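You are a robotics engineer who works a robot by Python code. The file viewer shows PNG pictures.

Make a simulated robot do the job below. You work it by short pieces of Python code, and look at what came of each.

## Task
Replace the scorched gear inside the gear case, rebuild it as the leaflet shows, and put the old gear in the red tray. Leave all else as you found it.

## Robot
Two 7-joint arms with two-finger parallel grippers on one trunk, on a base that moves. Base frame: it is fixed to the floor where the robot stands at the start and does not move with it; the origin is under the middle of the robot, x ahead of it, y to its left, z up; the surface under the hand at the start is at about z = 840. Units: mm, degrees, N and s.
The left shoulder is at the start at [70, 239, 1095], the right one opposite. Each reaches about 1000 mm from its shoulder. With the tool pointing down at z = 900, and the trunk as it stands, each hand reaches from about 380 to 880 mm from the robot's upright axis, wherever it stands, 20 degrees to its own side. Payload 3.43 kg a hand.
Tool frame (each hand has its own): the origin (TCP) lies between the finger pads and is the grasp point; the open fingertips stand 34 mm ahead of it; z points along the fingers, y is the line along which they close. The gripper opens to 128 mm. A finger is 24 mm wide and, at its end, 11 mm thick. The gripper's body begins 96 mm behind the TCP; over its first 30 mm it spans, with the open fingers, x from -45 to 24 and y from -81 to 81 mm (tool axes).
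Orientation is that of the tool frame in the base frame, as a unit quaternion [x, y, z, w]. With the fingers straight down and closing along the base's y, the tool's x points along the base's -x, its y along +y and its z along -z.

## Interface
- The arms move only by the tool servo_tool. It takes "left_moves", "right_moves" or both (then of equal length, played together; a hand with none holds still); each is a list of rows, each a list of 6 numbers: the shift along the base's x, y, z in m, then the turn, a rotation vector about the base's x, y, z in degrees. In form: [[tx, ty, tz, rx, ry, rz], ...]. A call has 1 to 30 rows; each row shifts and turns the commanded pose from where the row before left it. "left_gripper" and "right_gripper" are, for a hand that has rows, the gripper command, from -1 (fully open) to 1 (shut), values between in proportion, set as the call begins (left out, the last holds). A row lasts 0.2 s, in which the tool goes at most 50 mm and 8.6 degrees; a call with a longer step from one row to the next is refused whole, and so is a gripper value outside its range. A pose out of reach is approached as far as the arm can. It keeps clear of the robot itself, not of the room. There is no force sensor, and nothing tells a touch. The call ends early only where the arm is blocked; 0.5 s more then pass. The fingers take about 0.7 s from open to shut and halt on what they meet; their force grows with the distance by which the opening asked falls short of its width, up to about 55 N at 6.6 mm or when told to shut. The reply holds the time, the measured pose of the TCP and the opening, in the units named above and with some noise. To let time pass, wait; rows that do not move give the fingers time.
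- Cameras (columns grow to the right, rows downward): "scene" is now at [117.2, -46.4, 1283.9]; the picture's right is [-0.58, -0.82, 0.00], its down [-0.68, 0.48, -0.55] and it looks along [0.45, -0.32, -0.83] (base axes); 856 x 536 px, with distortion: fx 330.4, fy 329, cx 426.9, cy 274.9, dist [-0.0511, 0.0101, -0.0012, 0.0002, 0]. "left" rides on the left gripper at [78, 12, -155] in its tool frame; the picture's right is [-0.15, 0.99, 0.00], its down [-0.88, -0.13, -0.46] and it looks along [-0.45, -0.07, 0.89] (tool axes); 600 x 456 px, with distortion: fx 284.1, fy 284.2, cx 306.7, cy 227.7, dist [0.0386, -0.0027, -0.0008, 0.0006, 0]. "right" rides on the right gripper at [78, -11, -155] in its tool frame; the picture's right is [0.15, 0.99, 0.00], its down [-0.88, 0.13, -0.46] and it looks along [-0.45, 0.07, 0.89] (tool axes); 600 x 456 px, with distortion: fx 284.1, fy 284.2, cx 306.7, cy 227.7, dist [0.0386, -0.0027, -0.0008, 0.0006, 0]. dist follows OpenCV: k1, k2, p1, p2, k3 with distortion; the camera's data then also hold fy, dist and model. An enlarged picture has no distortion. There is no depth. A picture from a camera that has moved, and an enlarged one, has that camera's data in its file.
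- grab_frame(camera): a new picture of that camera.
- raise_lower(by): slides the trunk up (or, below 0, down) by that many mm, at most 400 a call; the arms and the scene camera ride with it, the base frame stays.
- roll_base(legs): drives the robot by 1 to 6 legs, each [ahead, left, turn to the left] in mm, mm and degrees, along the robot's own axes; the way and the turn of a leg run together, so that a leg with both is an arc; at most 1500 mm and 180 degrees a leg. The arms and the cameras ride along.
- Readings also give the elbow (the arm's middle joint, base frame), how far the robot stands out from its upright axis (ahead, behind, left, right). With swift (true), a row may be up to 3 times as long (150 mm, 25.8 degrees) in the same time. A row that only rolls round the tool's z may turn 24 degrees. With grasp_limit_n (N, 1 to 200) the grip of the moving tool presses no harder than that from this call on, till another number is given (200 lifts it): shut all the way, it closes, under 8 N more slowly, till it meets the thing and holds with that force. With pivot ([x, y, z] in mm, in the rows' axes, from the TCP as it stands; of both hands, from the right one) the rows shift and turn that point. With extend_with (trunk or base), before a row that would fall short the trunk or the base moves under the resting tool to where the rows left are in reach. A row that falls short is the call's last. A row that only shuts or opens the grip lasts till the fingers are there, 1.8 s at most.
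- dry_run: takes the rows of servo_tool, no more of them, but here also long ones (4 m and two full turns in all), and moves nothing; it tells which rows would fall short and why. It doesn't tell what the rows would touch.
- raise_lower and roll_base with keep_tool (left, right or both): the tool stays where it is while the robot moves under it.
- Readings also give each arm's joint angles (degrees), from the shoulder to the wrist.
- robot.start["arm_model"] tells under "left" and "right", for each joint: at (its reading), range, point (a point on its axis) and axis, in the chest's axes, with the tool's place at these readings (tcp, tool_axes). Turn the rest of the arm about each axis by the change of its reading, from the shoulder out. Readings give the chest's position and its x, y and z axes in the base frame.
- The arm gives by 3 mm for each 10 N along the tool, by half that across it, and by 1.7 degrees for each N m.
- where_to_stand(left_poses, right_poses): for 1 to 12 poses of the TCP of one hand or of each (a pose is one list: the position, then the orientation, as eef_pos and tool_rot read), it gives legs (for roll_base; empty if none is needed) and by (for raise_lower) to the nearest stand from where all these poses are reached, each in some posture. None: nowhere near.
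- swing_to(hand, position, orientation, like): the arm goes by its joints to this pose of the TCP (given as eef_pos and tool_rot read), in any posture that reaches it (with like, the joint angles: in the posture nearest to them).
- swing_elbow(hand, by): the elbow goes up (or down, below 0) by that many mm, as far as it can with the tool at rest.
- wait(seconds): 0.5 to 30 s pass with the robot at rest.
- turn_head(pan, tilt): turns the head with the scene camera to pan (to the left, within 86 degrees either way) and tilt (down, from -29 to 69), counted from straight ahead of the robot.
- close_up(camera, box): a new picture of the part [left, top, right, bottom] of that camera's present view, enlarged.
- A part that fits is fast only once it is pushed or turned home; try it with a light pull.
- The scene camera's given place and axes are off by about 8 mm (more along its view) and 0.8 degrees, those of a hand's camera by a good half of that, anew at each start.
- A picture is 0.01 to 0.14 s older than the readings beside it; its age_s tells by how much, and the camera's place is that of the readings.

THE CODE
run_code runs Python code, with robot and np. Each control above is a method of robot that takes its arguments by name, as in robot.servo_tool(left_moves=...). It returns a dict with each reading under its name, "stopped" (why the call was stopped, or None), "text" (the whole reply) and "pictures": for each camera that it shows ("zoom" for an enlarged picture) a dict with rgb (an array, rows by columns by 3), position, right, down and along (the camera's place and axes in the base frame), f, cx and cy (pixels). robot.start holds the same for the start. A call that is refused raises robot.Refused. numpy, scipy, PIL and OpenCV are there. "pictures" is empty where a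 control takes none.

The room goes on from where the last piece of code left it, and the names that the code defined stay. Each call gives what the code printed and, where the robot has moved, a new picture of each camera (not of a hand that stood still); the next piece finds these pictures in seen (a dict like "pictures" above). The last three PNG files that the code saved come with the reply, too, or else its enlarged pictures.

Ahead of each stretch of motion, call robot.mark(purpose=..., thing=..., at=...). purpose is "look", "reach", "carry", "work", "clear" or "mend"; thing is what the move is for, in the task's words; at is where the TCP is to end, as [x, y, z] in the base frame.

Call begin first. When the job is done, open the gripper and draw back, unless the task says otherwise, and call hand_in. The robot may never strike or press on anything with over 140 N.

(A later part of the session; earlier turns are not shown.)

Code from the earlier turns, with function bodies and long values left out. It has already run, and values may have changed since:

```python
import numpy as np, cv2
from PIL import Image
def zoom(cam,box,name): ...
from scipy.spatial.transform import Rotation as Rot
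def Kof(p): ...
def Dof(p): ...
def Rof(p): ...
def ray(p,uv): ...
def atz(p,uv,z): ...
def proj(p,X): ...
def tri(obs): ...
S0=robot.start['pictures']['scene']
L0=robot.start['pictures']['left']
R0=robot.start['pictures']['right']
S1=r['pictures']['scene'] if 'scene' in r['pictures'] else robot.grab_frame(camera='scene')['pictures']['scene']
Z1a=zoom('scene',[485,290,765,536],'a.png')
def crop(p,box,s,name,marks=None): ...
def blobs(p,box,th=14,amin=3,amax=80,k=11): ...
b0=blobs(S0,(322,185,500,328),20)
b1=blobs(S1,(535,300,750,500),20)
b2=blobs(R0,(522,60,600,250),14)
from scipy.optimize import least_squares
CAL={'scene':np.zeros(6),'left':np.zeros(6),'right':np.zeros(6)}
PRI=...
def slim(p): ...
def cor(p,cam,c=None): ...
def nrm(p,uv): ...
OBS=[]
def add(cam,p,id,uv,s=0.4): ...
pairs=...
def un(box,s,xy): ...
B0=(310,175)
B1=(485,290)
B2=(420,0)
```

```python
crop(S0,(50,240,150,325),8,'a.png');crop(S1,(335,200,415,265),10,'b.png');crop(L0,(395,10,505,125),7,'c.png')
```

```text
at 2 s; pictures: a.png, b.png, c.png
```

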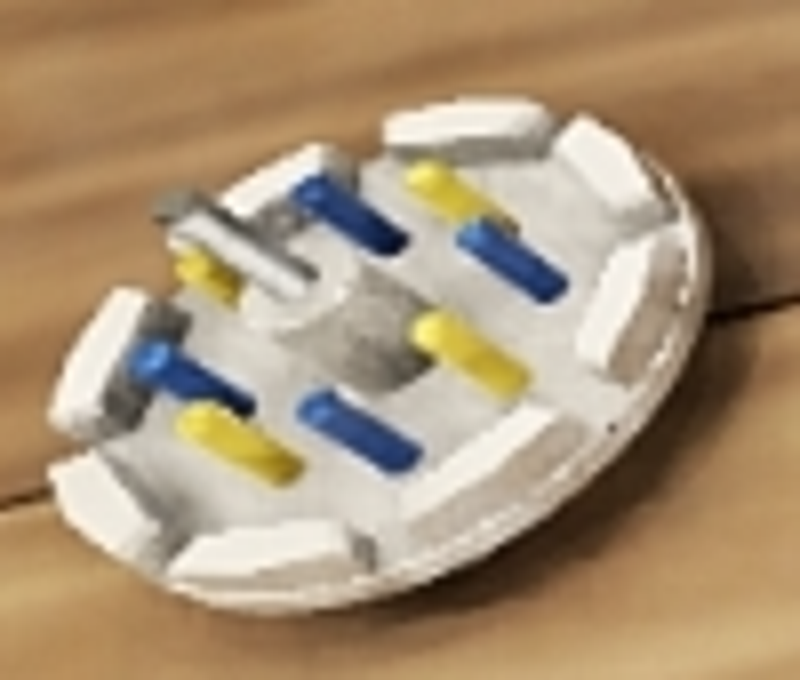

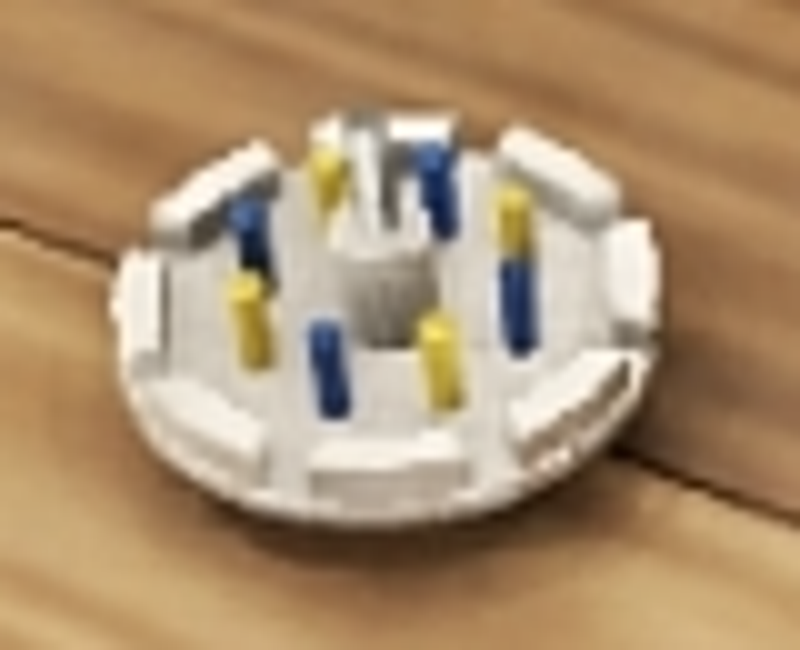

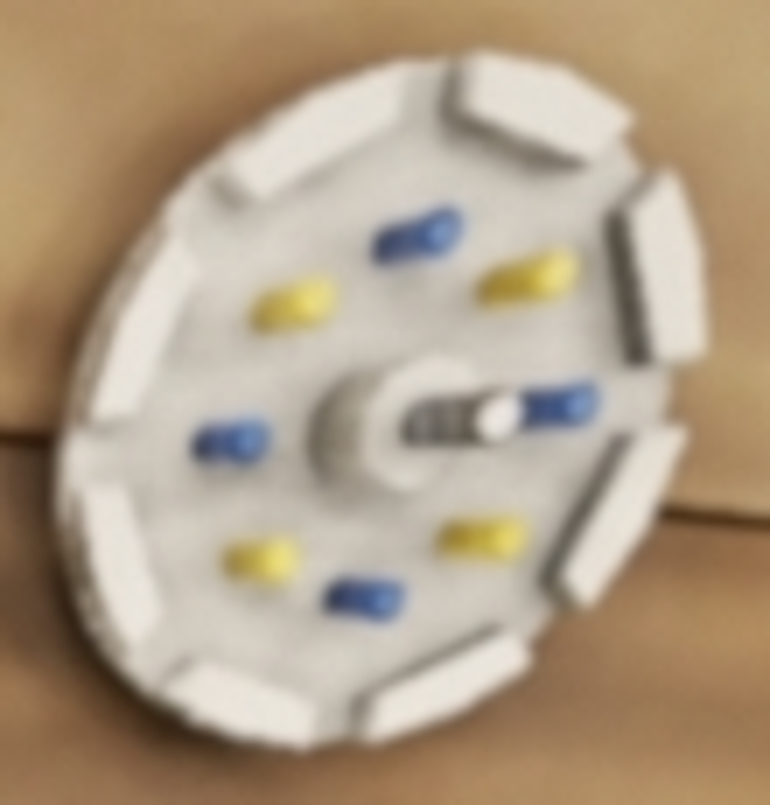

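```python
d0=[(316,406),(196,420),(430,328),(476,236),(150,358),(193,263),(312,190),(423,177),(172,205)]
d1=[(326,333),(247,285),(437,325),(515,268),(248,212),(325,160),(432,155),(513,197),(362,118)]
d2=[(444,226),(558,268),(315,296),(248,438),(580,402),(508,536),(385,598),(278,560),(498,415)]
for i in range(9):
    add('scene',S0,f'dish{i}',un((50,240),8,d0[i]),.6);add('scene',S1,f'dish{i}',un((335,200),10,d1[i]),.6);add('left',L0,f'dish{i}',un((395,10),7,d2[i]),.6)
add('scene',S0,'spare',un((140,135),10,(272,203)),.3);add('scene',S1,'spare',un((440,150),10,(282,207)),.3);add('left',L0,'spare',un((315,230),10,(305,290)),.3)
add('right',R0,'hole0',(408.28,94.64),.3)
for n,a,b,c in [('hole1',(530.81,234.39),(781.45,468.07),(373.2,76.77)),('hole2',(552.39,228.21),(822.99,485.81),(339.32,58.8)),('hole3',(573.22,222.38),None,(303.61,39.73))]:
    add('scene',S0,n,a,.3);add('right',R0,n,c,.3)
    if b: add('scene',S1,n,b,.3)
PTS={}
def BA(obs=None,groups=(),fixz={},verbose=True,extra=None):
    obs=OBS if obs is None else obs
    ids=sorted({o[2] for o in obs}); ids=[i for i in ids if sum(o[2]==i for o in obs)>=2]
    obs=[o for o in obs if o[2] in ids]
    cams=['scene','left','right']
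    P0=[PTS[i] if i in PTS else tri([(cor(o[1],o[0]),o[3]) for o in obs if o[2]==i])[0] for i in ids]
    ci=np.array([cams.index(o[0]) for o in obs]);pi=np.array([ids.index(o[2]) for o in obs])
    N=np.array([nrm(o[1],o[3]) for o in obs]);W=np.array([o[1]['f']/o[4] for o in obs])
    RR=np.array([Rof(o[1]) for o in obs]);TT=np.array([o[1]['position'] for o in obs])
    pri=np.concatenate([PRI[c] for c in cams])
    def res(x,split=False):
        C=x[:18].reshape(3,6);P=x[18:].reshape(-1,3)
        Rc=Rot.from_rotvec(np.radians(C[:,3:])).as_matrix()
        v=np.einsum('nij,ni->nj',RR,P[pi]-TT)-C[ci,:3]
        v=np.einsum('nij,ni->nj',Rc[ci],v)
        e=(v[:,:2]/v[:,2:]-N)*W[:,None]
        if split: return e
        out=[e.ravel(),x[:18]/pri]
        for g,s in groups:
            z=np.array([P[k,2] for k,i in enumerate(ids) if i.startswith(g)]);out.append((z-z.mean())/s)
        if extra: out.append(np.array(extra(dict(zip(ids,P)),dict(zip(cams,C)))))
        return np.concatenate(out)
    s=least_squares(res,np.concatenate([CAL[c] for c in cams]+P0),loss='soft_l1',f_scale=2,x_scale='jac')
    sd=np.sqrt(np.diag(np.linalg.pinv(s.jac.T@s.jac)))
    for k,c in enumerate(cams):
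        CAL[c]=s.x[6*k:6*k+6]
        if verbose: print(c,CAL[c],'+-',sd[6*k:6*k+6])
    SD={}
    for k,i in enumerate(ids): PTS[i]=s.x[18+3*k:21+3*k];SD[i]=sd[18+3*k:21+3*k]
    e=res(s.x,True);n=np.linalg.norm(e,axis=1)
    if verbose:
        print('rms',np.sqrt((n**2).mean()),[(obs[k][0],obs[k][2],round(n[k],1)) for k in np.argsort(-n)[:6]])
    return SD
SD=BA(groups=[('disc',.3),('hole',.2),('bolt',.2)])
for i in PTS:
    if not i.startswith('disc') or i in('disc0','disc9'): print(i,PTS[i],SD[i])
D=np.array([PTS[i] for i in PTS if i.startswith('disc')]);print(D.mean(0),D[:,2].std())
```

```text
scene [ 4.82  3.68  3.96 -0.76  0.67 -0.92] +- [0.59 1.69 2.24 0.05 0.11 0.13]
left [-1.93  0.17  2.1  -0.08 -0.19 -0.07] +- [2.13 2.2  3.01 0.25 0.25 0.23]
right [-0.38 -0.37 -4.14 -0.25  0.21 -0.26] +- [2.21 1.79 2.81 0.15 0.24 0.19]
rms 0.2790498326701532 [('scene', 'disc23', np.float64(0.9)), ('scene', 'disc23', np.float64(0.7)), ('scene', 'hole0', np.float64(0.7)), ('scene', 'disc25', np.float64(0.6)), ('scene', 'boltA', np.float64(0.6)), ('scene', 'boltA', np.float64(0.5))]
boltA [255.97 -69.85 856.46] [1.17 0.83 3.99]
boltB [ 211.84 -234.87  856.47] [1.28 1.33 3.99]
disc0 [ 406.29 -170.27  974.81] [1.86 1.29 3.42]
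disc9 [ 321.56 -264.36  974.79] [1.6  1.42 3.4 ]
dish0 [561.08 207.06 886.14] [2.79 2.15 3.87]
dish1 [569.95 225.56 886.33] [2.86 2.26 3.87]
dish2 [567.42 187.57 886.32] [2.8  2.07 3.88]
dish3 [586.28 178.49 885.36] [2.9  2.07 3.92]
dish4 [589.95 232.07 885.88] [2.97 2.32 3.9 ]
dish5 [608.48 223.23 886.04] [3.07 2.31 3.93]
dish6 [614.98 203.47 885.53] [3.09 2.23 3.95]
dish7 [605.87 184.74 885.97] [3.02 2.13 3.94]
dish8 [588.36 205.66 914.56] [2.87 2.16 3.75]
hole0 [ 309.73 -352.89  863.85] [1.82 1.86 3.91]
hole1 [ 298.45 -396.3   863.8 ] [1.84 2.06 3.91]
hole2 [ 287.69 -436.51  863.81] [1.88 2.25 3.91]
hole3 [ 276.98 -476.71  863.82] [1.93 2.48 3.92]
spare [849.27  57.41 866.56] [5.47 2.26 4.74]
[ 317.99 -173.22  974.83] 0.021528848343561273
at 2 s; pictures: none, as the robot has not moved
```

```python
s0=cor(S0,'scene');s1=cor(S1,'scene');l0=cor(L0,'left');r0=cor(R0,'right')
def topmap(ps,z,x0,x1,y0,y1,s=1.0,grid=100):
    xs=np.arange(x1,x0,-1/s);ys=np.arange(y1,y0,-1/s)
    X,Y=np.meshgrid(xs,ys,indexing='ij');P=np.stack([X,Y,np.full_like(X,z)],-1).reshape(-1,3)
    outs=[]
    for p in ps:
        c=(P-p['position'])@Rof(p);n=c[:,:2]/c[:,2:];r2=(n**2).sum(1);k=Dof(p)
        f=1+k[0]*r2+k[1]*r2**2
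        xd=n[:,0]*f+2*k[2]*n[:,0]*n[:,1]+k[3]*(r2+2*n[:,0]**2);yd=n[:,1]*f+k[2]*(r2+2*n[:,1]**2)+2*k[3]*n[:,0]*n[:,1]
        u=xd*p['f']+p['cx'];v=yd*p.get('fy',p['f'])+p['cy'];u[(c[:,2]<1)|(r2>4)]=-10
        im=cv2.remap(p['rgb'],u.reshape(X.shape).astype(np.float32),v.reshape(X.shape).astype(np.float32),cv2.INTER_CUBIC)
        if grid:
            for gx in np.arange(np.ceil(x0/grid)*grid,x1,grid):
                r=int(round((x1-gx)*s));im[r:r+1,::3]=(0,255,255);cv2.putText(im,str(int(gx)),(2,r-2),0,.4,(255,255,0),1)
            for gy in np.arange(np.ceil(y0/grid)*grid,y1,grid):
                c_=int(round((y1-gy)*s));im[::3,c_:c_+1]=(0,255,255);cv2.putText(im,str(int(gy)),(c_+2,12),0,.4,(255,255,0),1)
        outs.append(im)
    return outs
a,b=topmap([s0,s1],845,-50,1050,-950,550,.7)
Image.fromarray(a).save('a.png');Image.fromarray(b).save('b.png')
print('leaf TL',tri([(s0,(225,28)),(s1,(591,110))]),'BR',tri([(s0,(513,156)),(s1,(812,362))]),atz(s1,(538,307),845))
print('cap',tri([(s0,un(B0,4,(402,222))),(s1,un(B1,4,(661,323)))]))
print('leg',atz(s1,(303,442),0))
def circ(P):
    P=np.array(P)[:,:2];A=np.c_[2*P,np.ones(len(P))];s=np.linalg.lstsq(A,(P**2).sum(1),rcond=None)[0];r=np.sqrt(s[2]+s[0]**2+s[1]**2)
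    return s[:2],r,np.std(np.linalg.norm(P-s[:2],axis=1))
rr=np.linalg.norm(D[:,:2]-D[:,:2].mean(0),axis=1);print(circ(D[rr>80]))
a,b=topmap([s0,s1],974.8,200,440,-295,-55,3,20)
Image.fromarray(np.hstack([a,b])).save('c.png')
```

```text
leaf TL (array([ 645.24, -115.93, 1107.99]), [np.float64(0.6224788455485917), np.float64(0.6224788455485334)]) BR (array([ 456.77, -501.16,  873.45]), [np.float64(0.017260278069568643), np.float64(0.01726027806956488)]) [ 492.85 -110.18  845.  ]
cap (array([ 315.89, -174.44, 1001.35]), [np.float64(0.1076662700660254), np.float64(0.10766627006611364)])
leg [354.11 494.16   0.  ]
(array([ 316.81, -174.99]), np.float64(89.5012490008346), np.float64(0.06936765258558836))
at 2 s; pictures: a.png, b.png, c.png
```

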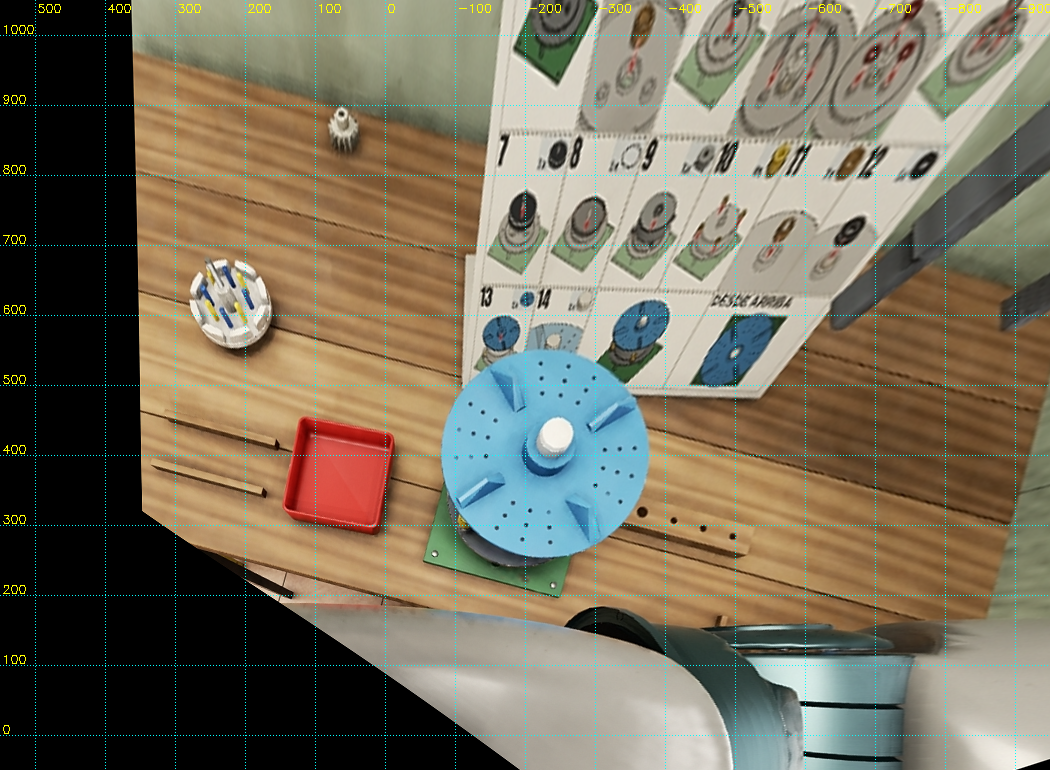

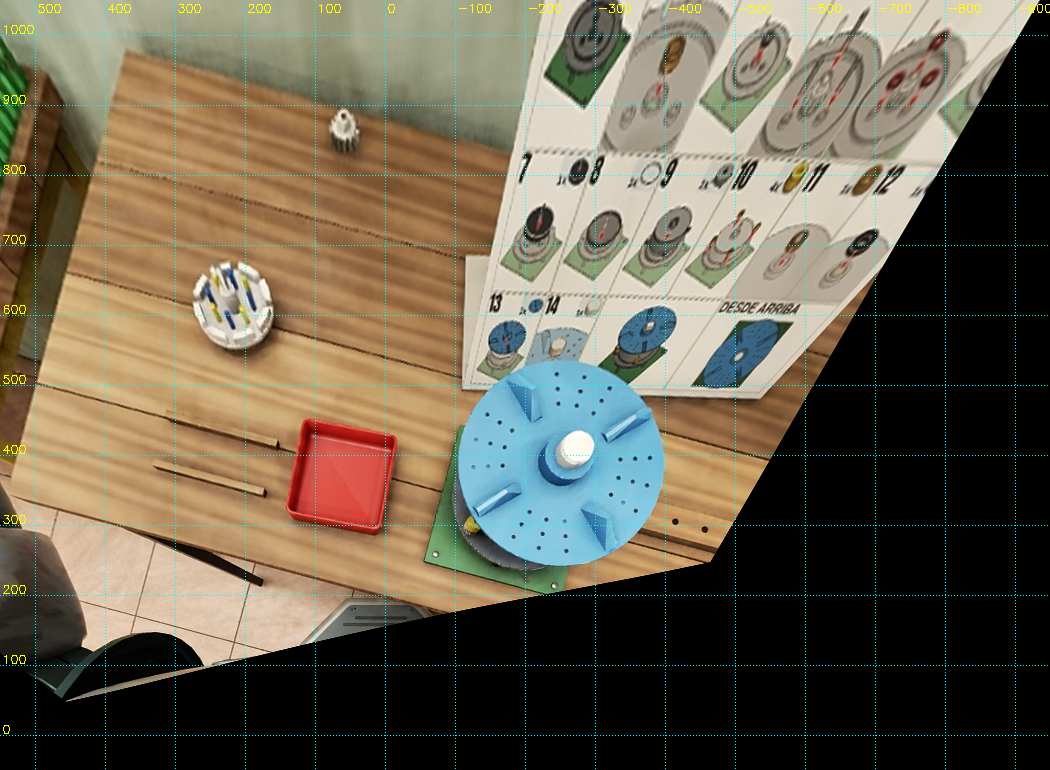

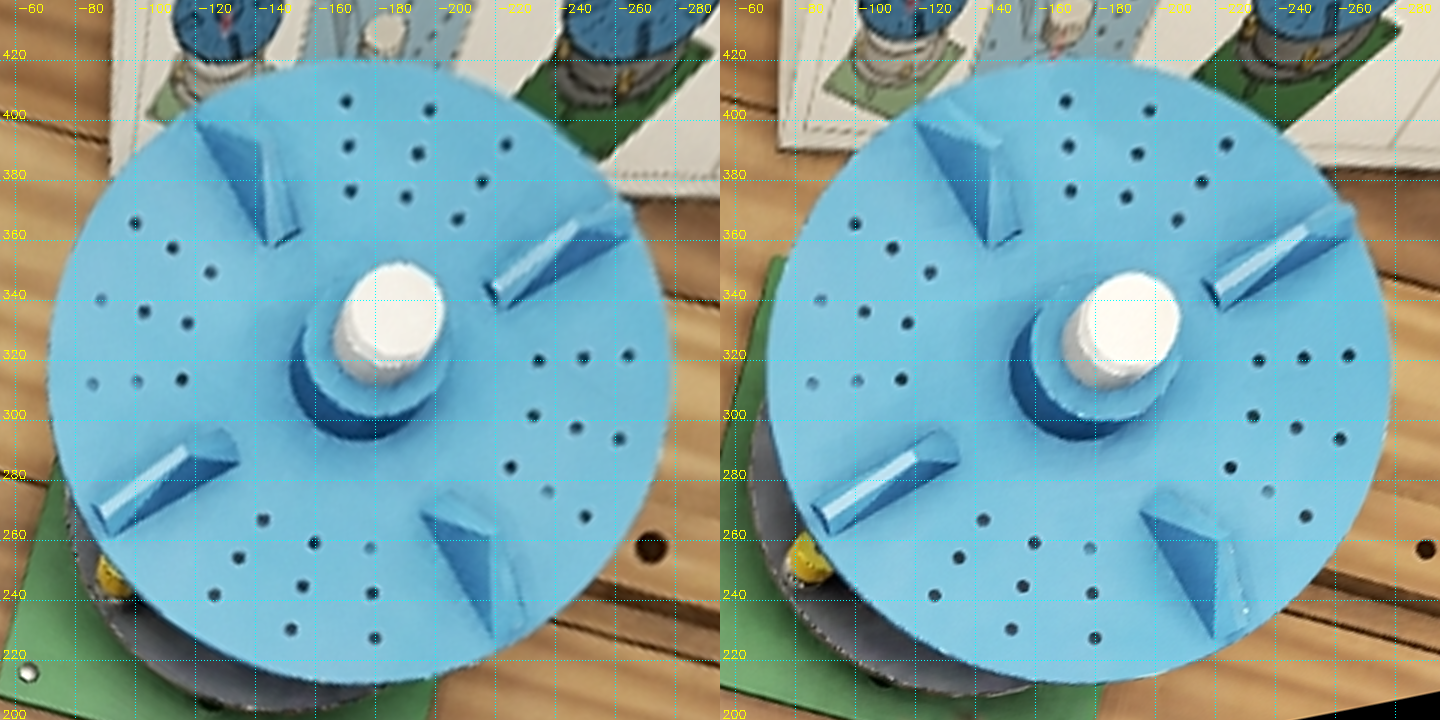

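```python
th=np.radians(-40.2);V=np.array([[np.sin(th),-(1-np.cos(th))],[1-np.cos(th),np.sin(th)]])/th
leg=np.linalg.solve(V,[-70,148.5]);print(leg)
robot.mark(purpose="reach",thing="gear case",at=[460,-250,1290])
r=robot.raise_lower(by=170)
r=robot.roll_base(legs=[[float(leg[0]),float(leg[1]),-40.2]])
print(r['stopped'])
r=robot.turn_head(pan=0,tilt=54)
print(r['text'])
```

```text
[-119.2  117.8]
None
time: 7.9
left_eef_pos: [437.8, -252.7, 1292.7]
left_tool_rot: [0.345, 0.939, 0.002, -0.001]
left_opening: 128.2
left_joint angles: [106.4, 10.4, -73.8, 69.6, -80.7, 113.2, -116.6]
left_elbow: [479.8, 57.4, 1394.6]
right_eef_pos: [-67.8, -455.3, 1229.9]
right_tool_rot: [0.344, 0.939, 0.002, 0.0]
right_opening: 128.2
right_joint angles: [1.4, 113.7, 16.0, 122.1, -60.9, 91.1, -144.6]
right_elbow: [-403.2, -394.1, 1443.0]
trunk travel left (down, up): [-745.0, 195.0]
robot x, y, heading: [-69.2, 146.5, -40.4]
stands out: [703.0, 299.0, 366.0, 717.0]
chest position: [-68.5, 142.3, 1264.4]
chest axes: [[0.7619, -0.6477, -0.0035], [0.6477, 0.7619, 0.0017], [0.0015, -0.0036, 1.0]]
head pan, tilt: [0.1, 53.9]
at 8 s; pictures: scene, right, left
```

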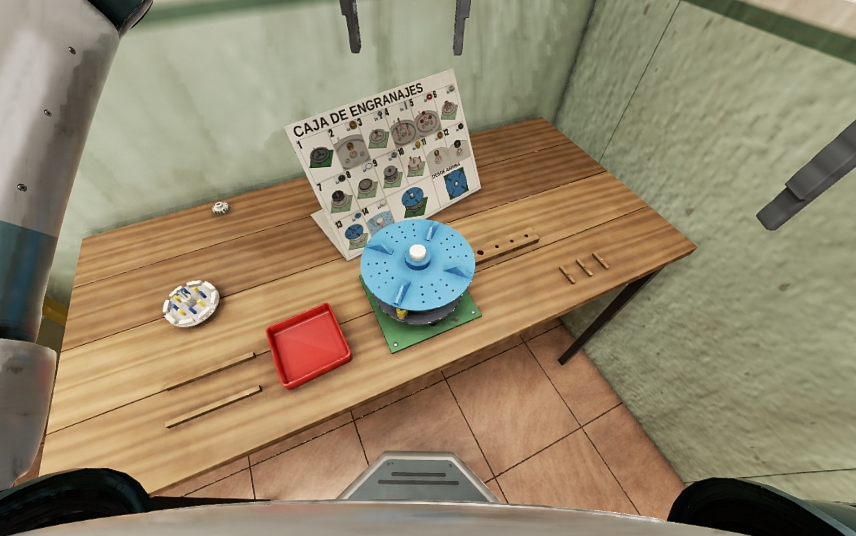

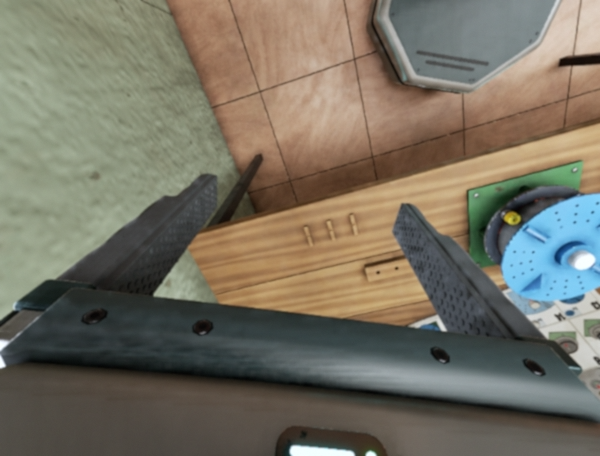

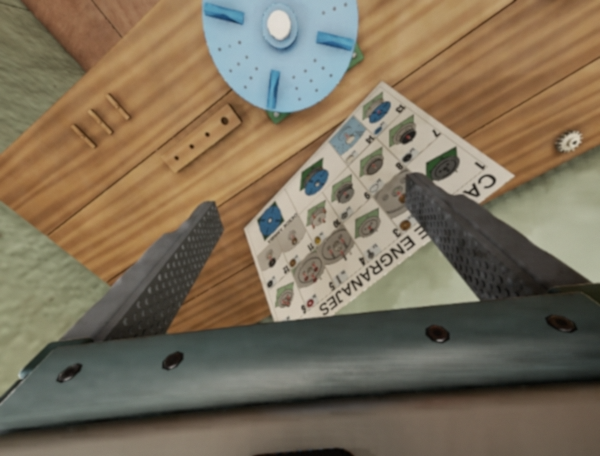

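```python
S2,L2,R2=seen['scene'],seen['left'],seen['right']
def zoomat(cam,X,half,name=None,p=None):
    p=p or robot.grab_frame(camera=cam)['pictures'][cam]
    u,v=proj(cor(p,cam),X)[0];H,W=p['rgb'].shape[:2];hv=half*H/W
    u=np.clip(u,half,W-half);v=np.clip(v,hv,H-hv)
    z=robot.close_up(camera=cam,box=[float(u-half),float(v-hv),float(u+half),float(v+hv)])['pictures']['zoom']
    if name: Image.fromarray(z['rgb']).save(name)
    return z
def dark(p,uv,rad):
    g=cv2.GaussianBlur(cv2.cvtColor(p['rgb'],cv2.COLOR_RGB2GRAY).astype(np.float32),(0,0),0.6)
    H,W=g.shape;R=int(rad*2.2)+1;u,v=uv
    for it in range(4):
        x0,y0=int(round(u))-R,int(round(v))-R
        if x0<0 or y0<0 or x0+2*R+1>W or y0+2*R+1>H: return None
        w=g[y0:y0+2*R+1,x0:x0+2*R+1];yy,xx=np.mgrid[y0:y0+2*R+1,x0:x0+2*R+1]
        rr=np.hypot(xx-u,yy-v);bg=np.median(w[(rr>R*.75)&(rr<=R)]);d=(bg-w)*(rr<R*.9)
        if d.max()<12: return None
        d=np.clip(d/d.max()-.35,0,.35);u,v=(d*xx).sum()/d.sum(),(d*yy).sum()/d.sum()
    return np.array([u,v])
def autoadd(cam,p,prefix,rmm,name=None,s=.4,maxd=3,shift=(0,0),do=True):
    q=cor(p,cam);ms=[];res=[]
    for i in PTS:
        if i.startswith(prefix):
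            uv=proj(q,PTS[i])[0]+shift;rad=max(rmm*p['f']/((PTS[i]-q['position'])@q['along']),1.5)
            m=dark(p,uv,rad)
            if m is not None and np.linalg.norm(m-uv)<maxd*rad:
                ms.append((i,m));res.append(m-uv)
    if not ms: print('none');return
    res=np.array(res);med=np.median(res,0);ok=np.linalg.norm(res-med,axis=1)<max(1.5,p['f']/400)
    print(cam,prefix,len(ms),ok.sum(),'offset px',med+shift)
    ms=[m for m,o in zip(ms,ok) if o]
    if do:
        for i,m in ms: add(cam,p,i,m,s)
    if name: crop(p,(0,0,p['rgb'].shape[1],p['rgb'].shape[0]),1,name,[m for i,m in ms])
C=np.array([316.8,-175,974.8])
zs=zoomat('scene',C-[0,0,30],110,'a.png');zl=zoomat('left',C,100,'b.png');zr=zoomat('right',C-[0,0,30],90,'c.png')
for cam,z,n in [('scene',zs,'a.png'),('left',zl,'b.png'),('right',zr,'c.png')]:
    crop(z,(0,0,z['rgb'].shape[1],z['rgb'].shape[0]),1,n,proj(cor(z,cam),[PTS[i] for i in PTS if i[:4] in('disc','bolt','hole')]))
```

```text
at 8 s; pictures: a.png, b.png, c.png
```

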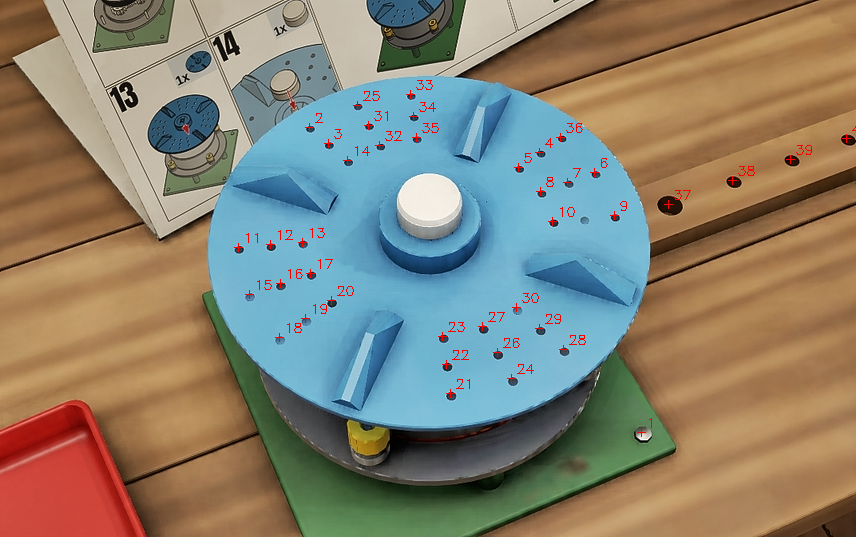

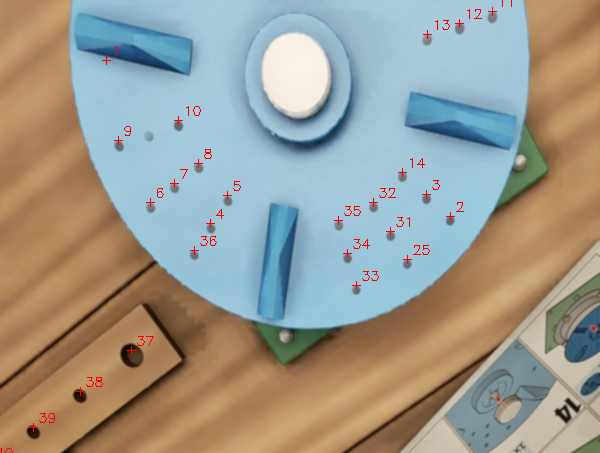

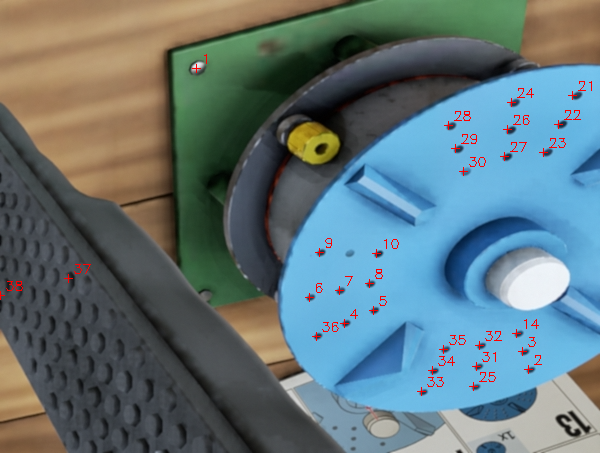

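```python
for cam in ['left','scene']:
    ps=[robot.grab_frame(camera=cam) for i in range(6)]
    print(ps[0].keys())
    print(cam,np.array([p['pictures'][cam]['position'] for p in ps]).std(0),np.array([p['pictures'][cam]['along'] for p in ps]).std(0)*1000)
print(ps[0]['text'])
autoadd('scene',zs,'disc',2,s=.5);autoadd('scene',zs,'hole',4,s=.7)
autoadd('left',zl,'disc',2,s=.5,shift=(0,4));autoadd('left',zl,'hole',4,s=.7,shift=(0,4))
autoadd('right',zr,'disc',2,s=.5)
zl2=zoomat('left',PTS['spare'],50,'a.png');zs2=zoomat('scene',PTS['spare'],70,'b.png');zs3=zoomat('scene',[150,-540,845],90,'c.png')
```

```text
dict_keys(['stopped', 'text', 'taken', 'pictures'])
left [0. 0. 0.] [0. 0. 0.]
dict_keys(['stopped', 'text', 'taken', 'pictures'])
scene [0. 0. 0.] [0. 0. 0.]
taken
scene disc 35 35 offset px [1.03 2.08]
scene hole 3 3 offset px [1.27 1.65]
left disc 20 20 offset px [0.05 5.18]
left hole 3 3 offset px [-0.35  5.05]
right disc 26 26 offset px [2.19 0.47]
at 8 s; pictures: a.png, b.png, c.png
```

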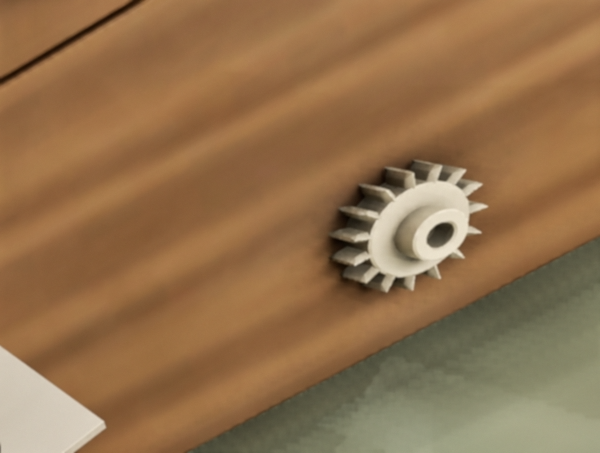

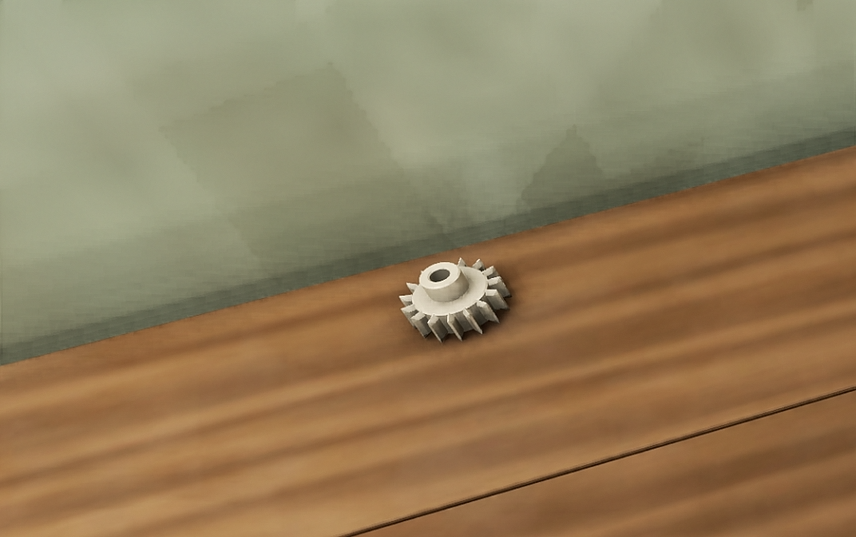

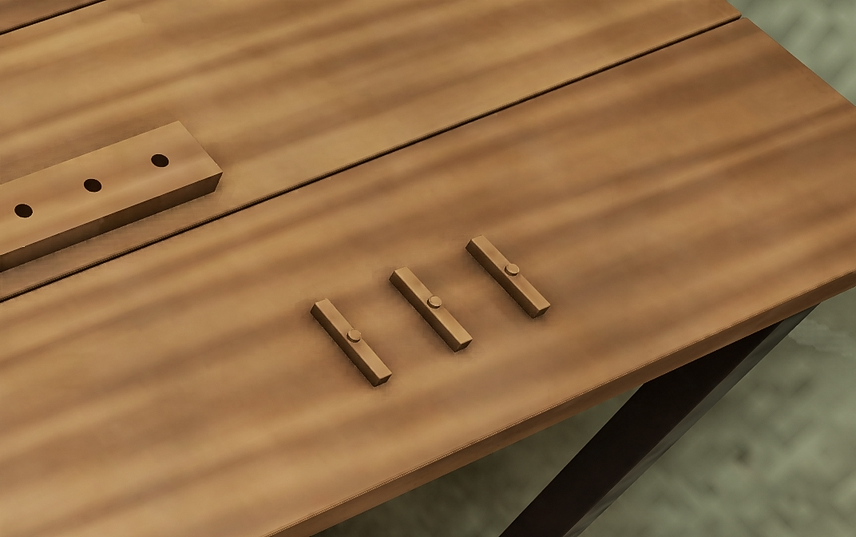

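```python
from scipy.sparse import lil_matrix
add('left',zl2,'spare',(440,235),.8);add('scene',zs2,'spare',(439.5,275),.8)
add('scene',zs,'boltB',(643,434),1);add('right',zr,'boltB',(197.5,68),1)
add('left',zl,'boltC',(286,337),1);add('right',zr,'boltC',(205,297),1.5);add('right',R0,'boltC',un(B2,4,(104,647)),.5)
DP={}
def key(cam,p): return (cam,)+tuple(np.round(p['position'],2))
def BA(obs=None,groups=(),verbose=True,extra=None,pn=(.25,.06)):
    obs=OBS if obs is None else obs
    ids=sorted({o[2] for o in obs}); ids=[i for i in ids if len({key(o[0],o[1]) for o in obs if o[2]==i})>=2]
    obs=[o for o in obs if o[2] in ids]
    cams=['scene','left','right'];keys=sorted({key(o[0],o[1]) for o in obs})
    P0=[PTS[i] if i in PTS else tri([(cor(o[1],o[0]),o[3]) for o in obs if o[2]==i])[0] for i in ids]
    ci=np.array([cams.index(o[0]) for o in obs]);pi=np.array([ids.index(o[2]) for o in obs]);ki=np.array([keys.index(key(o[0],o[1])) for o in obs])
    N=np.array([nrm(o[1],o[3]) for o in obs]);W=np.array([o[1]['f']/o[4] for o in obs])
    RR=np.array([Rof(o[1]) for o in obs]);TT=np.array([o[1]['position'] for o in obs])
    nk=len(keys);n0=18+6*nk
    pri=np.concatenate([PRI[c] for c in cams]+[[pn[0]]*3+[pn[1]]*3]*nk)
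    gi=[([k for k,i in enumerate(ids) if i.startswith(g)],s) for g,s in groups]
    def res(x,split=False):
        C=x[:18].reshape(3,6);Dk=x[18:n0].reshape(-1,6);P=x[n0:].reshape(-1,3)
        T=C[ci]+Dk[ki];Rc=Rot.from_rotvec(np.radians(T[:,3:])).as_matrix()
        v=np.einsum('nij,ni->nj',RR,P[pi]-TT)-T[:,:3]
        v=np.einsum('nij,ni->nj',Rc,v)
        e=(v[:,:2]/v[:,2:]-N)*W[:,None]
        if split: return e
        out=[e.ravel(),x[:n0]/pri]
        for g,s in gi:
            if g: z=P[g,2];out.append((z-z.mean())/s)
        if extra: out.append(np.array(extra(dict(zip(ids,P)),dict(zip(cams,C)))))
        return np.concatenate(out)
    x=np.concatenate([CAL[c] for c in cams]+[DP.get(k,np.zeros(6)) for k in keys]+P0)
    for it in range(8):
        r=res(x);J=np.empty((len(r),len(x)))
        for j in range(len(x)):
            y=x.copy();y[j]+=1e-4;J[:,j]=(res(y)-r)/1e-4
        w=np.ones(len(r));m=2*len(obs);w[:m]=1/np.sqrt(1+(r[:m]/2)**2)
        H=J.T@(J*w[:,None]);dx=-np.linalg.solve(H+1e-9*np.eye(len(x)),J.T@(w*r));x=x+dx
        if abs(dx).max()<5e-3: break
    sd=np.sqrt(np.diag(np.linalg.inv(H+1e-9*np.eye(len(x)))))
    for k,c in enumerate(cams):
        CAL[c]=x[6*k:6*k+6]
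        if verbose: print(c,CAL[c],'+-',sd[6*k:6*k+6])
    for k,c in enumerate(keys): DP[c]=x[18+6*k:24+6*k]
    SD={}
    for k,i in enumerate(ids): PTS[i]=x[n0+3*k:n0+3+3*k];SD[i]=sd[n0+3*k:n0+3+3*k]
    n=np.linalg.norm(res(x,True),axis=1)
    if verbose:
        print('rms',np.sqrt((n**2).mean()).round(2),[(obs[k][0],obs[k][2],float(round(n[k],1))) for k in np.argsort(-n)[:5]])
        print('pose deltas rms',np.sqrt((x[18:n0].reshape(-1,6)**2).mean(0)))
    return SD
def cor(p,cam,c=None):
    c=CAL[cam]+DP.get(key(cam,p),0) if c is None else c
    R=Rof(p);q=dict(p);q['position']=np.array(p['position'])+R@c[:3]
    R2=R@Rot.from_rotvec(np.radians(c[3:])).as_matrix();q['right'],q['down'],q['along']=R2.T
    return q
GR=[('disc',.1),('hole',.2),('bolt',.2)]
SD=BA(groups=GR)
for i in PTS:
    if i[:4] in('bolt','hole','spar') or i in('disc0','disc9'): print(i,PTS[i],SD[i])
def discfit():
    D=np.array([PTS[i] for i in PTS if i.startswith('disc')]);rr=np.linalg.norm(D[:,:2]-[317,-175],axis=1)
    print(circ(D[rr>82]),circ(D[rr<67]),D[:,2].mean());return np.r_[circ(D[rr>82])[0],D[:,2].mean()]
C=discfit()
zc=zoomat('scene',C+[0,0,15],50,'a.png')
zcr=zoomat('right',C+[0,0,15],50,'b.png')
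zcl=zoomat('left',C+[0,0,15],50,'c.png')
```

```text
scene [ 4.36  3.67  4.25 -0.73  0.67 -1.  ] +- [0.55 1.35 1.69 0.06 0.08 0.1 ]
left [-1.56  0.65  3.04  0.11 -0.14 -0.13] +- [1.05 1.53 1.92 0.13 0.09 0.13]
right [-1.15  0.08 -4.61 -0.4   0.01 -0.45] +- [1.24 1.44 2.04 0.08 0.1  0.12]
rms 0.36 [('left', 'hole0', 1.4), ('right', 'boltC', 1.4), ('left', 'boltC', 1.4), ('right', 'boltC', 1.4), ('scene', 'disc23', 1.0)]
pose deltas rms [0.06 0.1  0.1  0.03 0.02 0.02]
boltA [256.65 -69.94 854.23] [0.72 0.72 2.31]
boltB [ 212.7  -236.14  854.19] [0.85 0.81 2.29]
disc0 [ 407.57 -170.46  973.39] [0.86 0.87 2.2 ]
disc9 [ 322.67 -265.15  973.36] [0.9  0.88 2.2 ]
hole0 [ 311.1  -354.52  861.78] [1.06 1.04 2.33]
hole1 [ 299.82 -398.09  861.67] [1.12 1.1  2.33]
hole2 [ 289.05 -438.57  861.69] [1.18 1.17 2.33]
hole3 [ 278.3  -479.07  861.7 ] [1.26 1.29 2.33]
spare [848.66  57.82 866.31] [1.87 1.49 2.42]
boltC [ 378.8  -280.59  854.3 ] [1.08 1.07 2.31]
(array([ 317.78, -175.37]), np.float64(89.90613574709363), np.float64(0.04418933227943755)) (array([ 317.83, -175.37]), np.float64(59.919960218289255), np.float64(0.07227956892863774)) 973.3765914780358
at 8 s; pictures: a.png, b.png, c.png
```

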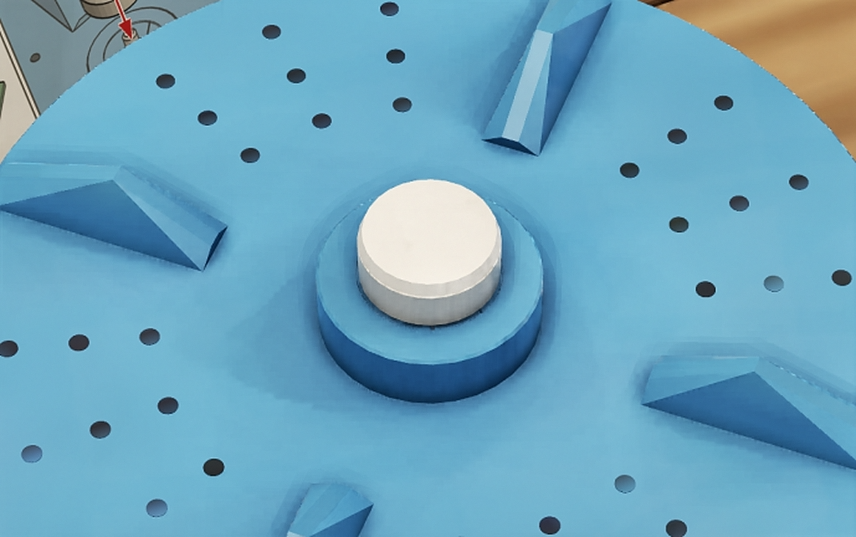

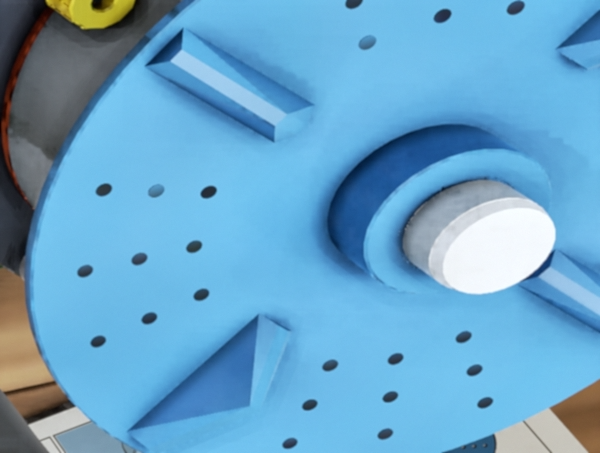

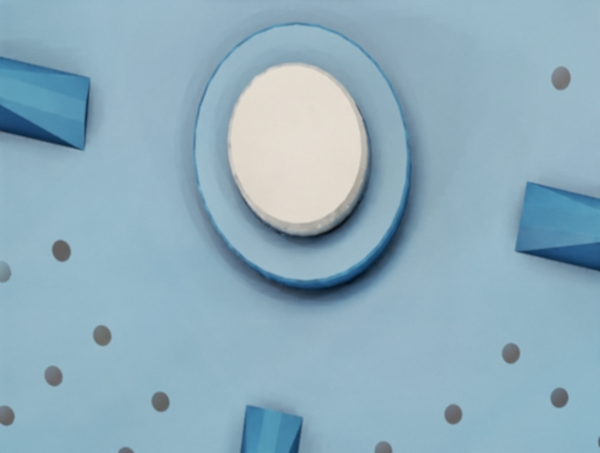

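```python
ST=r
def upd(r):
    global ST
    ST=r;return r
def pose(h,r=None):
    r=r or ST;return np.array(r[h+'_eef_pos'],float),Rot.from_quat(r[h+'_tool_rot'])
print(ST['left_eef_pos'],ST['left_tool_rot'],ST['left_joint angles'])
ims=[];FZ={}
for h in ['left','right']:
    p,Rt=pose(h);row=[]
    for sg in(-1,1):
        z=zoomat(h,p+Rt.apply([0,sg*66,22]),50);FZ[h,sg]=z
        pts=[p+Rt.apply([x,sg*(64.1+dy),zz]) for x in(12,-12) for dy in(0,11) for zz in(34,)]
        crop(z,(0,0,600,453),1,'t.png',proj(cor(z,h),pts));row.append(np.array(Image.open('t.png')))
    ims.append(np.hstack(row))
Image.fromarray(np.vstack(ims)).save('a.png')
p,Rt=pose('left');z=zoomat('scene',p+Rt.apply([0,0,10]),90);FZ['sl']=z
crop(z,(0,0,856,537),1,'b.png',proj(cor(z,'scene'),[p+Rt.apply([x,sg*(64.1+dy),34]) for sg in(-1,1) for x in(12,-12) for dy in(0,11)]))
p,Rt=pose('right');z=zoomat('scene',p+Rt.apply([0,64,10]),70);FZ['sr']=z
crop(z,(0,0,856,537),1,'c.png',proj(cor(z,'scene'),[p+Rt.apply([x,sg*(64.1+dy),34]) for sg in(1,) for x in(12,-12) for dy in(0,11)]))
```

```text
[437.8, -252.7, 1292.7] [0.345, 0.939, 0.002, -0.001] [106.4, 10.4, -73.8, 69.6, -80.7, 113.2, -116.6]
at 8 s; pictures: a.png, b.png, c.png
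```

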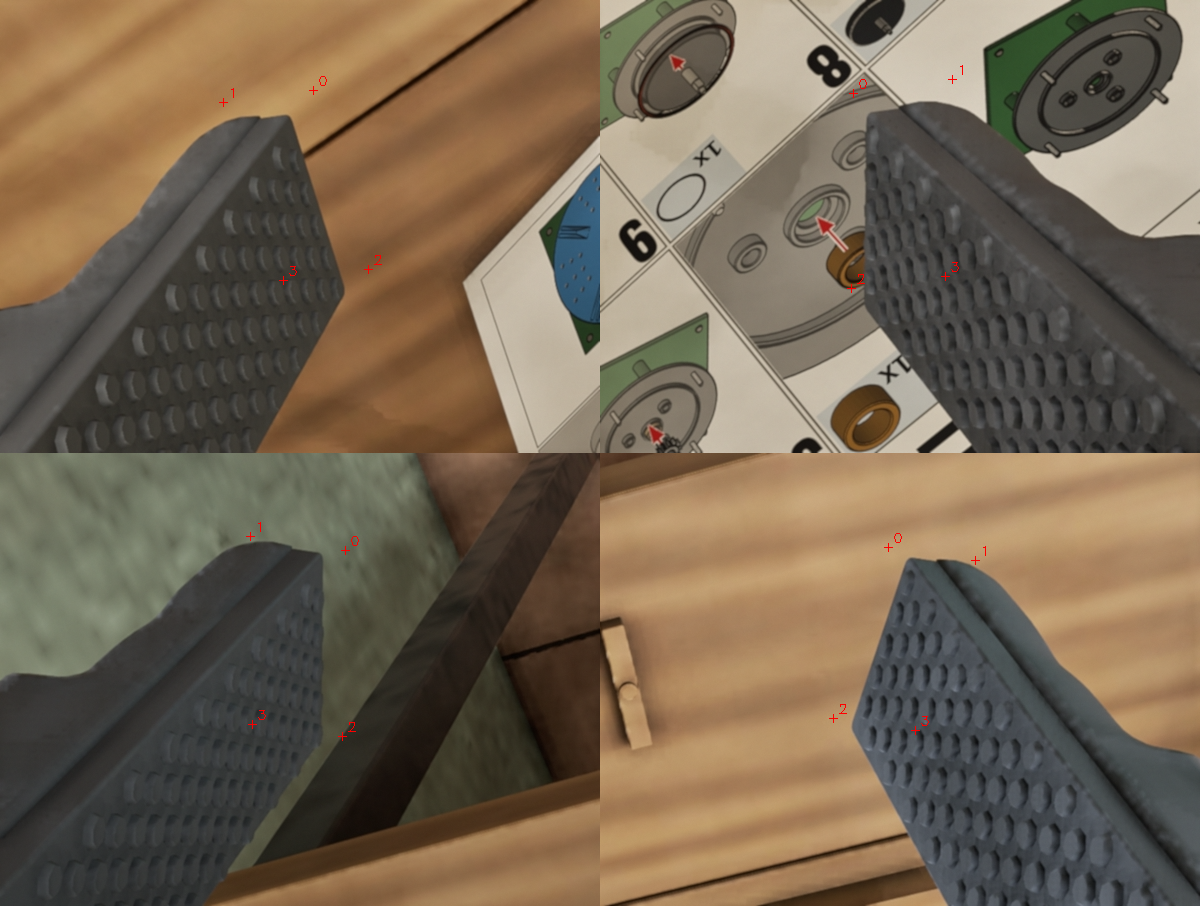

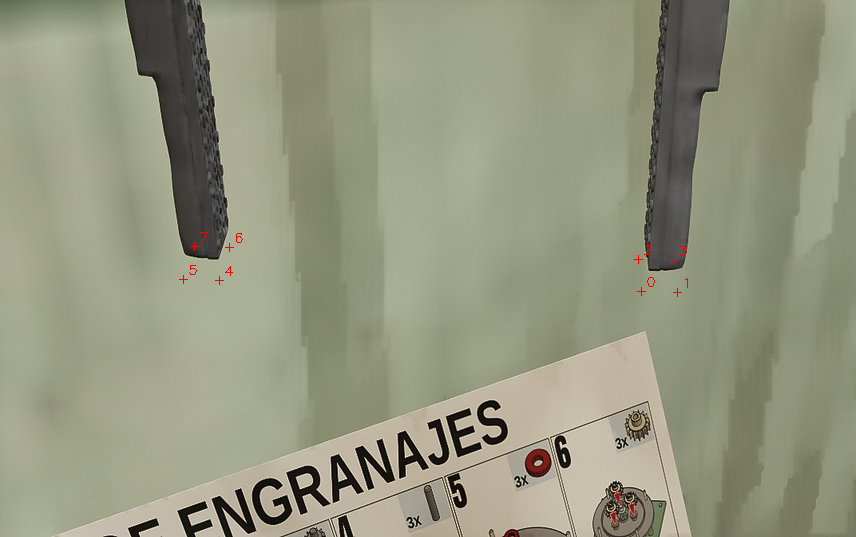

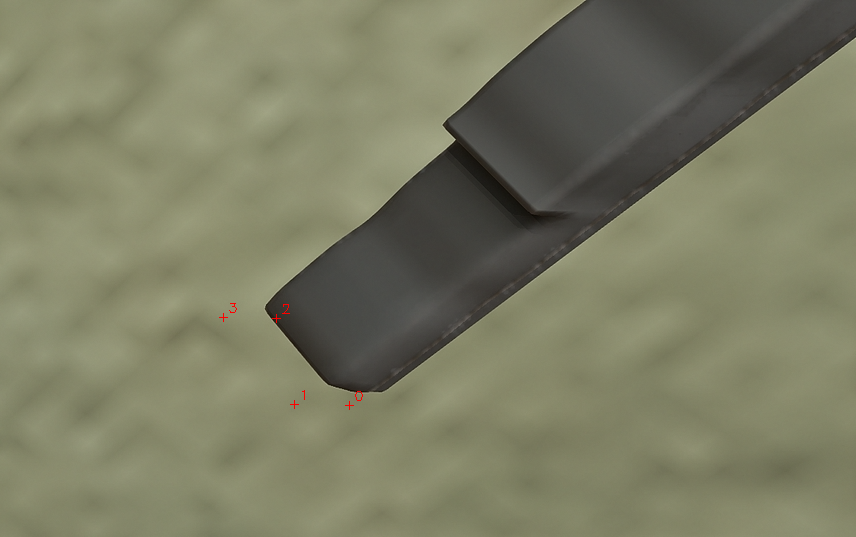

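```python
HE={'left':[],'right':[]}
def he_add(h,r,pic):
    p,Rt=pose(h,r);HE[h].append((Rt.inv().apply(pic['position']-p),Rt.inv()*Rot.from_matrix(Rof(pic))))
def he(h):
    return np.mean([a for a,b in HE[h]],0),Rot.concatenate([b for a,b in HE[h]]).mean()
he_add('left',robot.start,L0);he_add('right',robot.start,R0);he_add('left',ST,L2);he_add('right',ST,R2)
for h in HE:
    for a,b in HE[h]: print(h,a,b.as_euler('ZXY',degrees=True))
TIP=[('left',FZ['left',-1],1,-1,128.2,(290,116)),('left',FZ['left',-1],-1,-1,128.2,(344,293)),('left',FZ['left',1],1,1,128.2,(268,113)),('left',FZ['left',1],-1,1,128.2,(265,295)),
     ('right',FZ['right',-1],1,-1,128.2,(321,100)),('right',FZ['right',-1],-1,-1,128.2,(321,291)),('right',FZ['right',1],1,1,128.2,(311,105)),('right',FZ['right',1],-1,1,128.2,(252,272))]
TIPS=[(FZ['sl'],pose('left'),1,1,128.2,(219,258)),(FZ['sl'],pose('left'),1,-1,128.2,(649,269)),(FZ['sr'],pose('right'),1,1,128.2,(385,390))]
def tipres(Cc,w,e,zt):
    out=[]
    for h,z,sx,sy,op,uv in TIP:
        t,Rc=HEn[h];X=np.array([sx*w,sy*(op/2+e),zt])
        v=Rot.from_rotvec(np.radians(Cc[h][3:])).inv().apply(Rc.inv().apply(X-t)-Cc[h][:3])
        out+=list((v[:2]/v[2]*z['f']+[z['cx'],z['cy']]-uv)/2.5)
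    for z,(p,Rt),sx,sy,op,uv in TIPS:
        X=p+Rt.apply([sx*w,sy*(op/2+e),zt]);q=cor(z,'scene',Cc['scene']);v=(X-q['position'])@Rof(q)
        out+=list((v[:2]/v[2]*z['f']+[z['cx'],z['cy']]-uv)/3)
    return np.array(out)
HEn={h:he(h) for h in HE}
s=least_squares(lambda x:tipres(CAL,*x),[12,0,34]);print(s.x,s.fun)
```

```text
left [  76.12   12.36 -155.78] [ 98.25 -27.11  -0.09]
left [  76.05   10.32 -156.92] [ 98.39 -27.36  -0.06]
right [  79.43  -10.13 -156.36] [ 81.59 -27.12   0.03]
right [  77.86  -11.54 -156.04] [ 81.65 -27.01  -0.06]
[11.75  1.1  29.75] [-2.   -1.87 -1.23 -1.59 -0.41 -1.24 -0.13  3.89 -0.99  4.9  -1.64  2.33 -5.33  3.21 -3.99  3.97 -2.21  1.17 -1.45  1.46 -8.19 -1.38]
at 8 s; pictures: none, as the robot has not moved
```

```python
print(L2['position'],FZ['left',1]['position'],R2['position'],FZ['right',1]['position'])
print({k:slim(v) for k,v in ST['pictures'].items()})
d=robot.dry_run(left_moves=[[-0.12,0.08,-0.2,0,0,0]]);print(d)
r=robot.wait(seconds=0.5);print(r['text'])
for h in HE:
    pic=robot.grab_frame(camera=h)['pictures'][h];p,Rt=pose(h,r)
    print(h,pic['position'],Rt.inv().apply(pic['position']-p),(Rt.inv()*Rot.from_matrix(Rof(pic))).as_euler('ZXY',degrees=True))
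```

```text
[ 386.6 -196.3 1449.9] [ 386.6 -196.3 1449.9] [-134.9 -414.4 1386. ] [-134.9 -414.4 1386. ]
{}
{'stopped': None, 'text': 'every row is in reach', 'every row is in reach': '', 'pictures': {}}
time: 8.4
left_eef_pos: [437.7, -252.7, 1292.7]
left_tool_rot: [0.345, 0.939, 0.002, -0.001]
left_opening: 128.2
left_joint angles: [106.4, 10.4, -73.8, 69.7, -80.7, 113.2, -116.6]
left_elbow: [479.8, 57.4, 1394.6]
right_eef_pos: [-67.9, -455.4, 1229.9]
right_tool_rot: [0.344, 0.939, 0.002, 0.0]
right_opening: 128.2
right_joint angles: [1.4, 113.7, 16.0, 122.1, -60.9, 91.1, -144.6]
right_elbow: [-403.2, -394.1, 1443.0]
trunk travel left (down, up): [-745.0, 195.0]
robot x, y, heading: [-69.1, 146.5, -40.4]
stands out: [702.0, 299.0, 366.0, 717.0]
chest position: [-68.5, 142.4, 1264.4]
chest axes: [[0.7619, -0.6477, -0.0035], [0.6477, 0.7619, 0.0017], [0.0015, -0.0036, 1.0]]
head pan, tilt: [0.1, 53.9]
left [ 386.5 -196.3 1449.9] [  76.05   10.32 -156.92] [ 98.4  -27.36  -0.06]
right [-135.  -414.4 1386. ] [  77.92  -11.46 -156.04] [ 81.65 -27.01  -0.06]
at 8 s; pictures: scene
```

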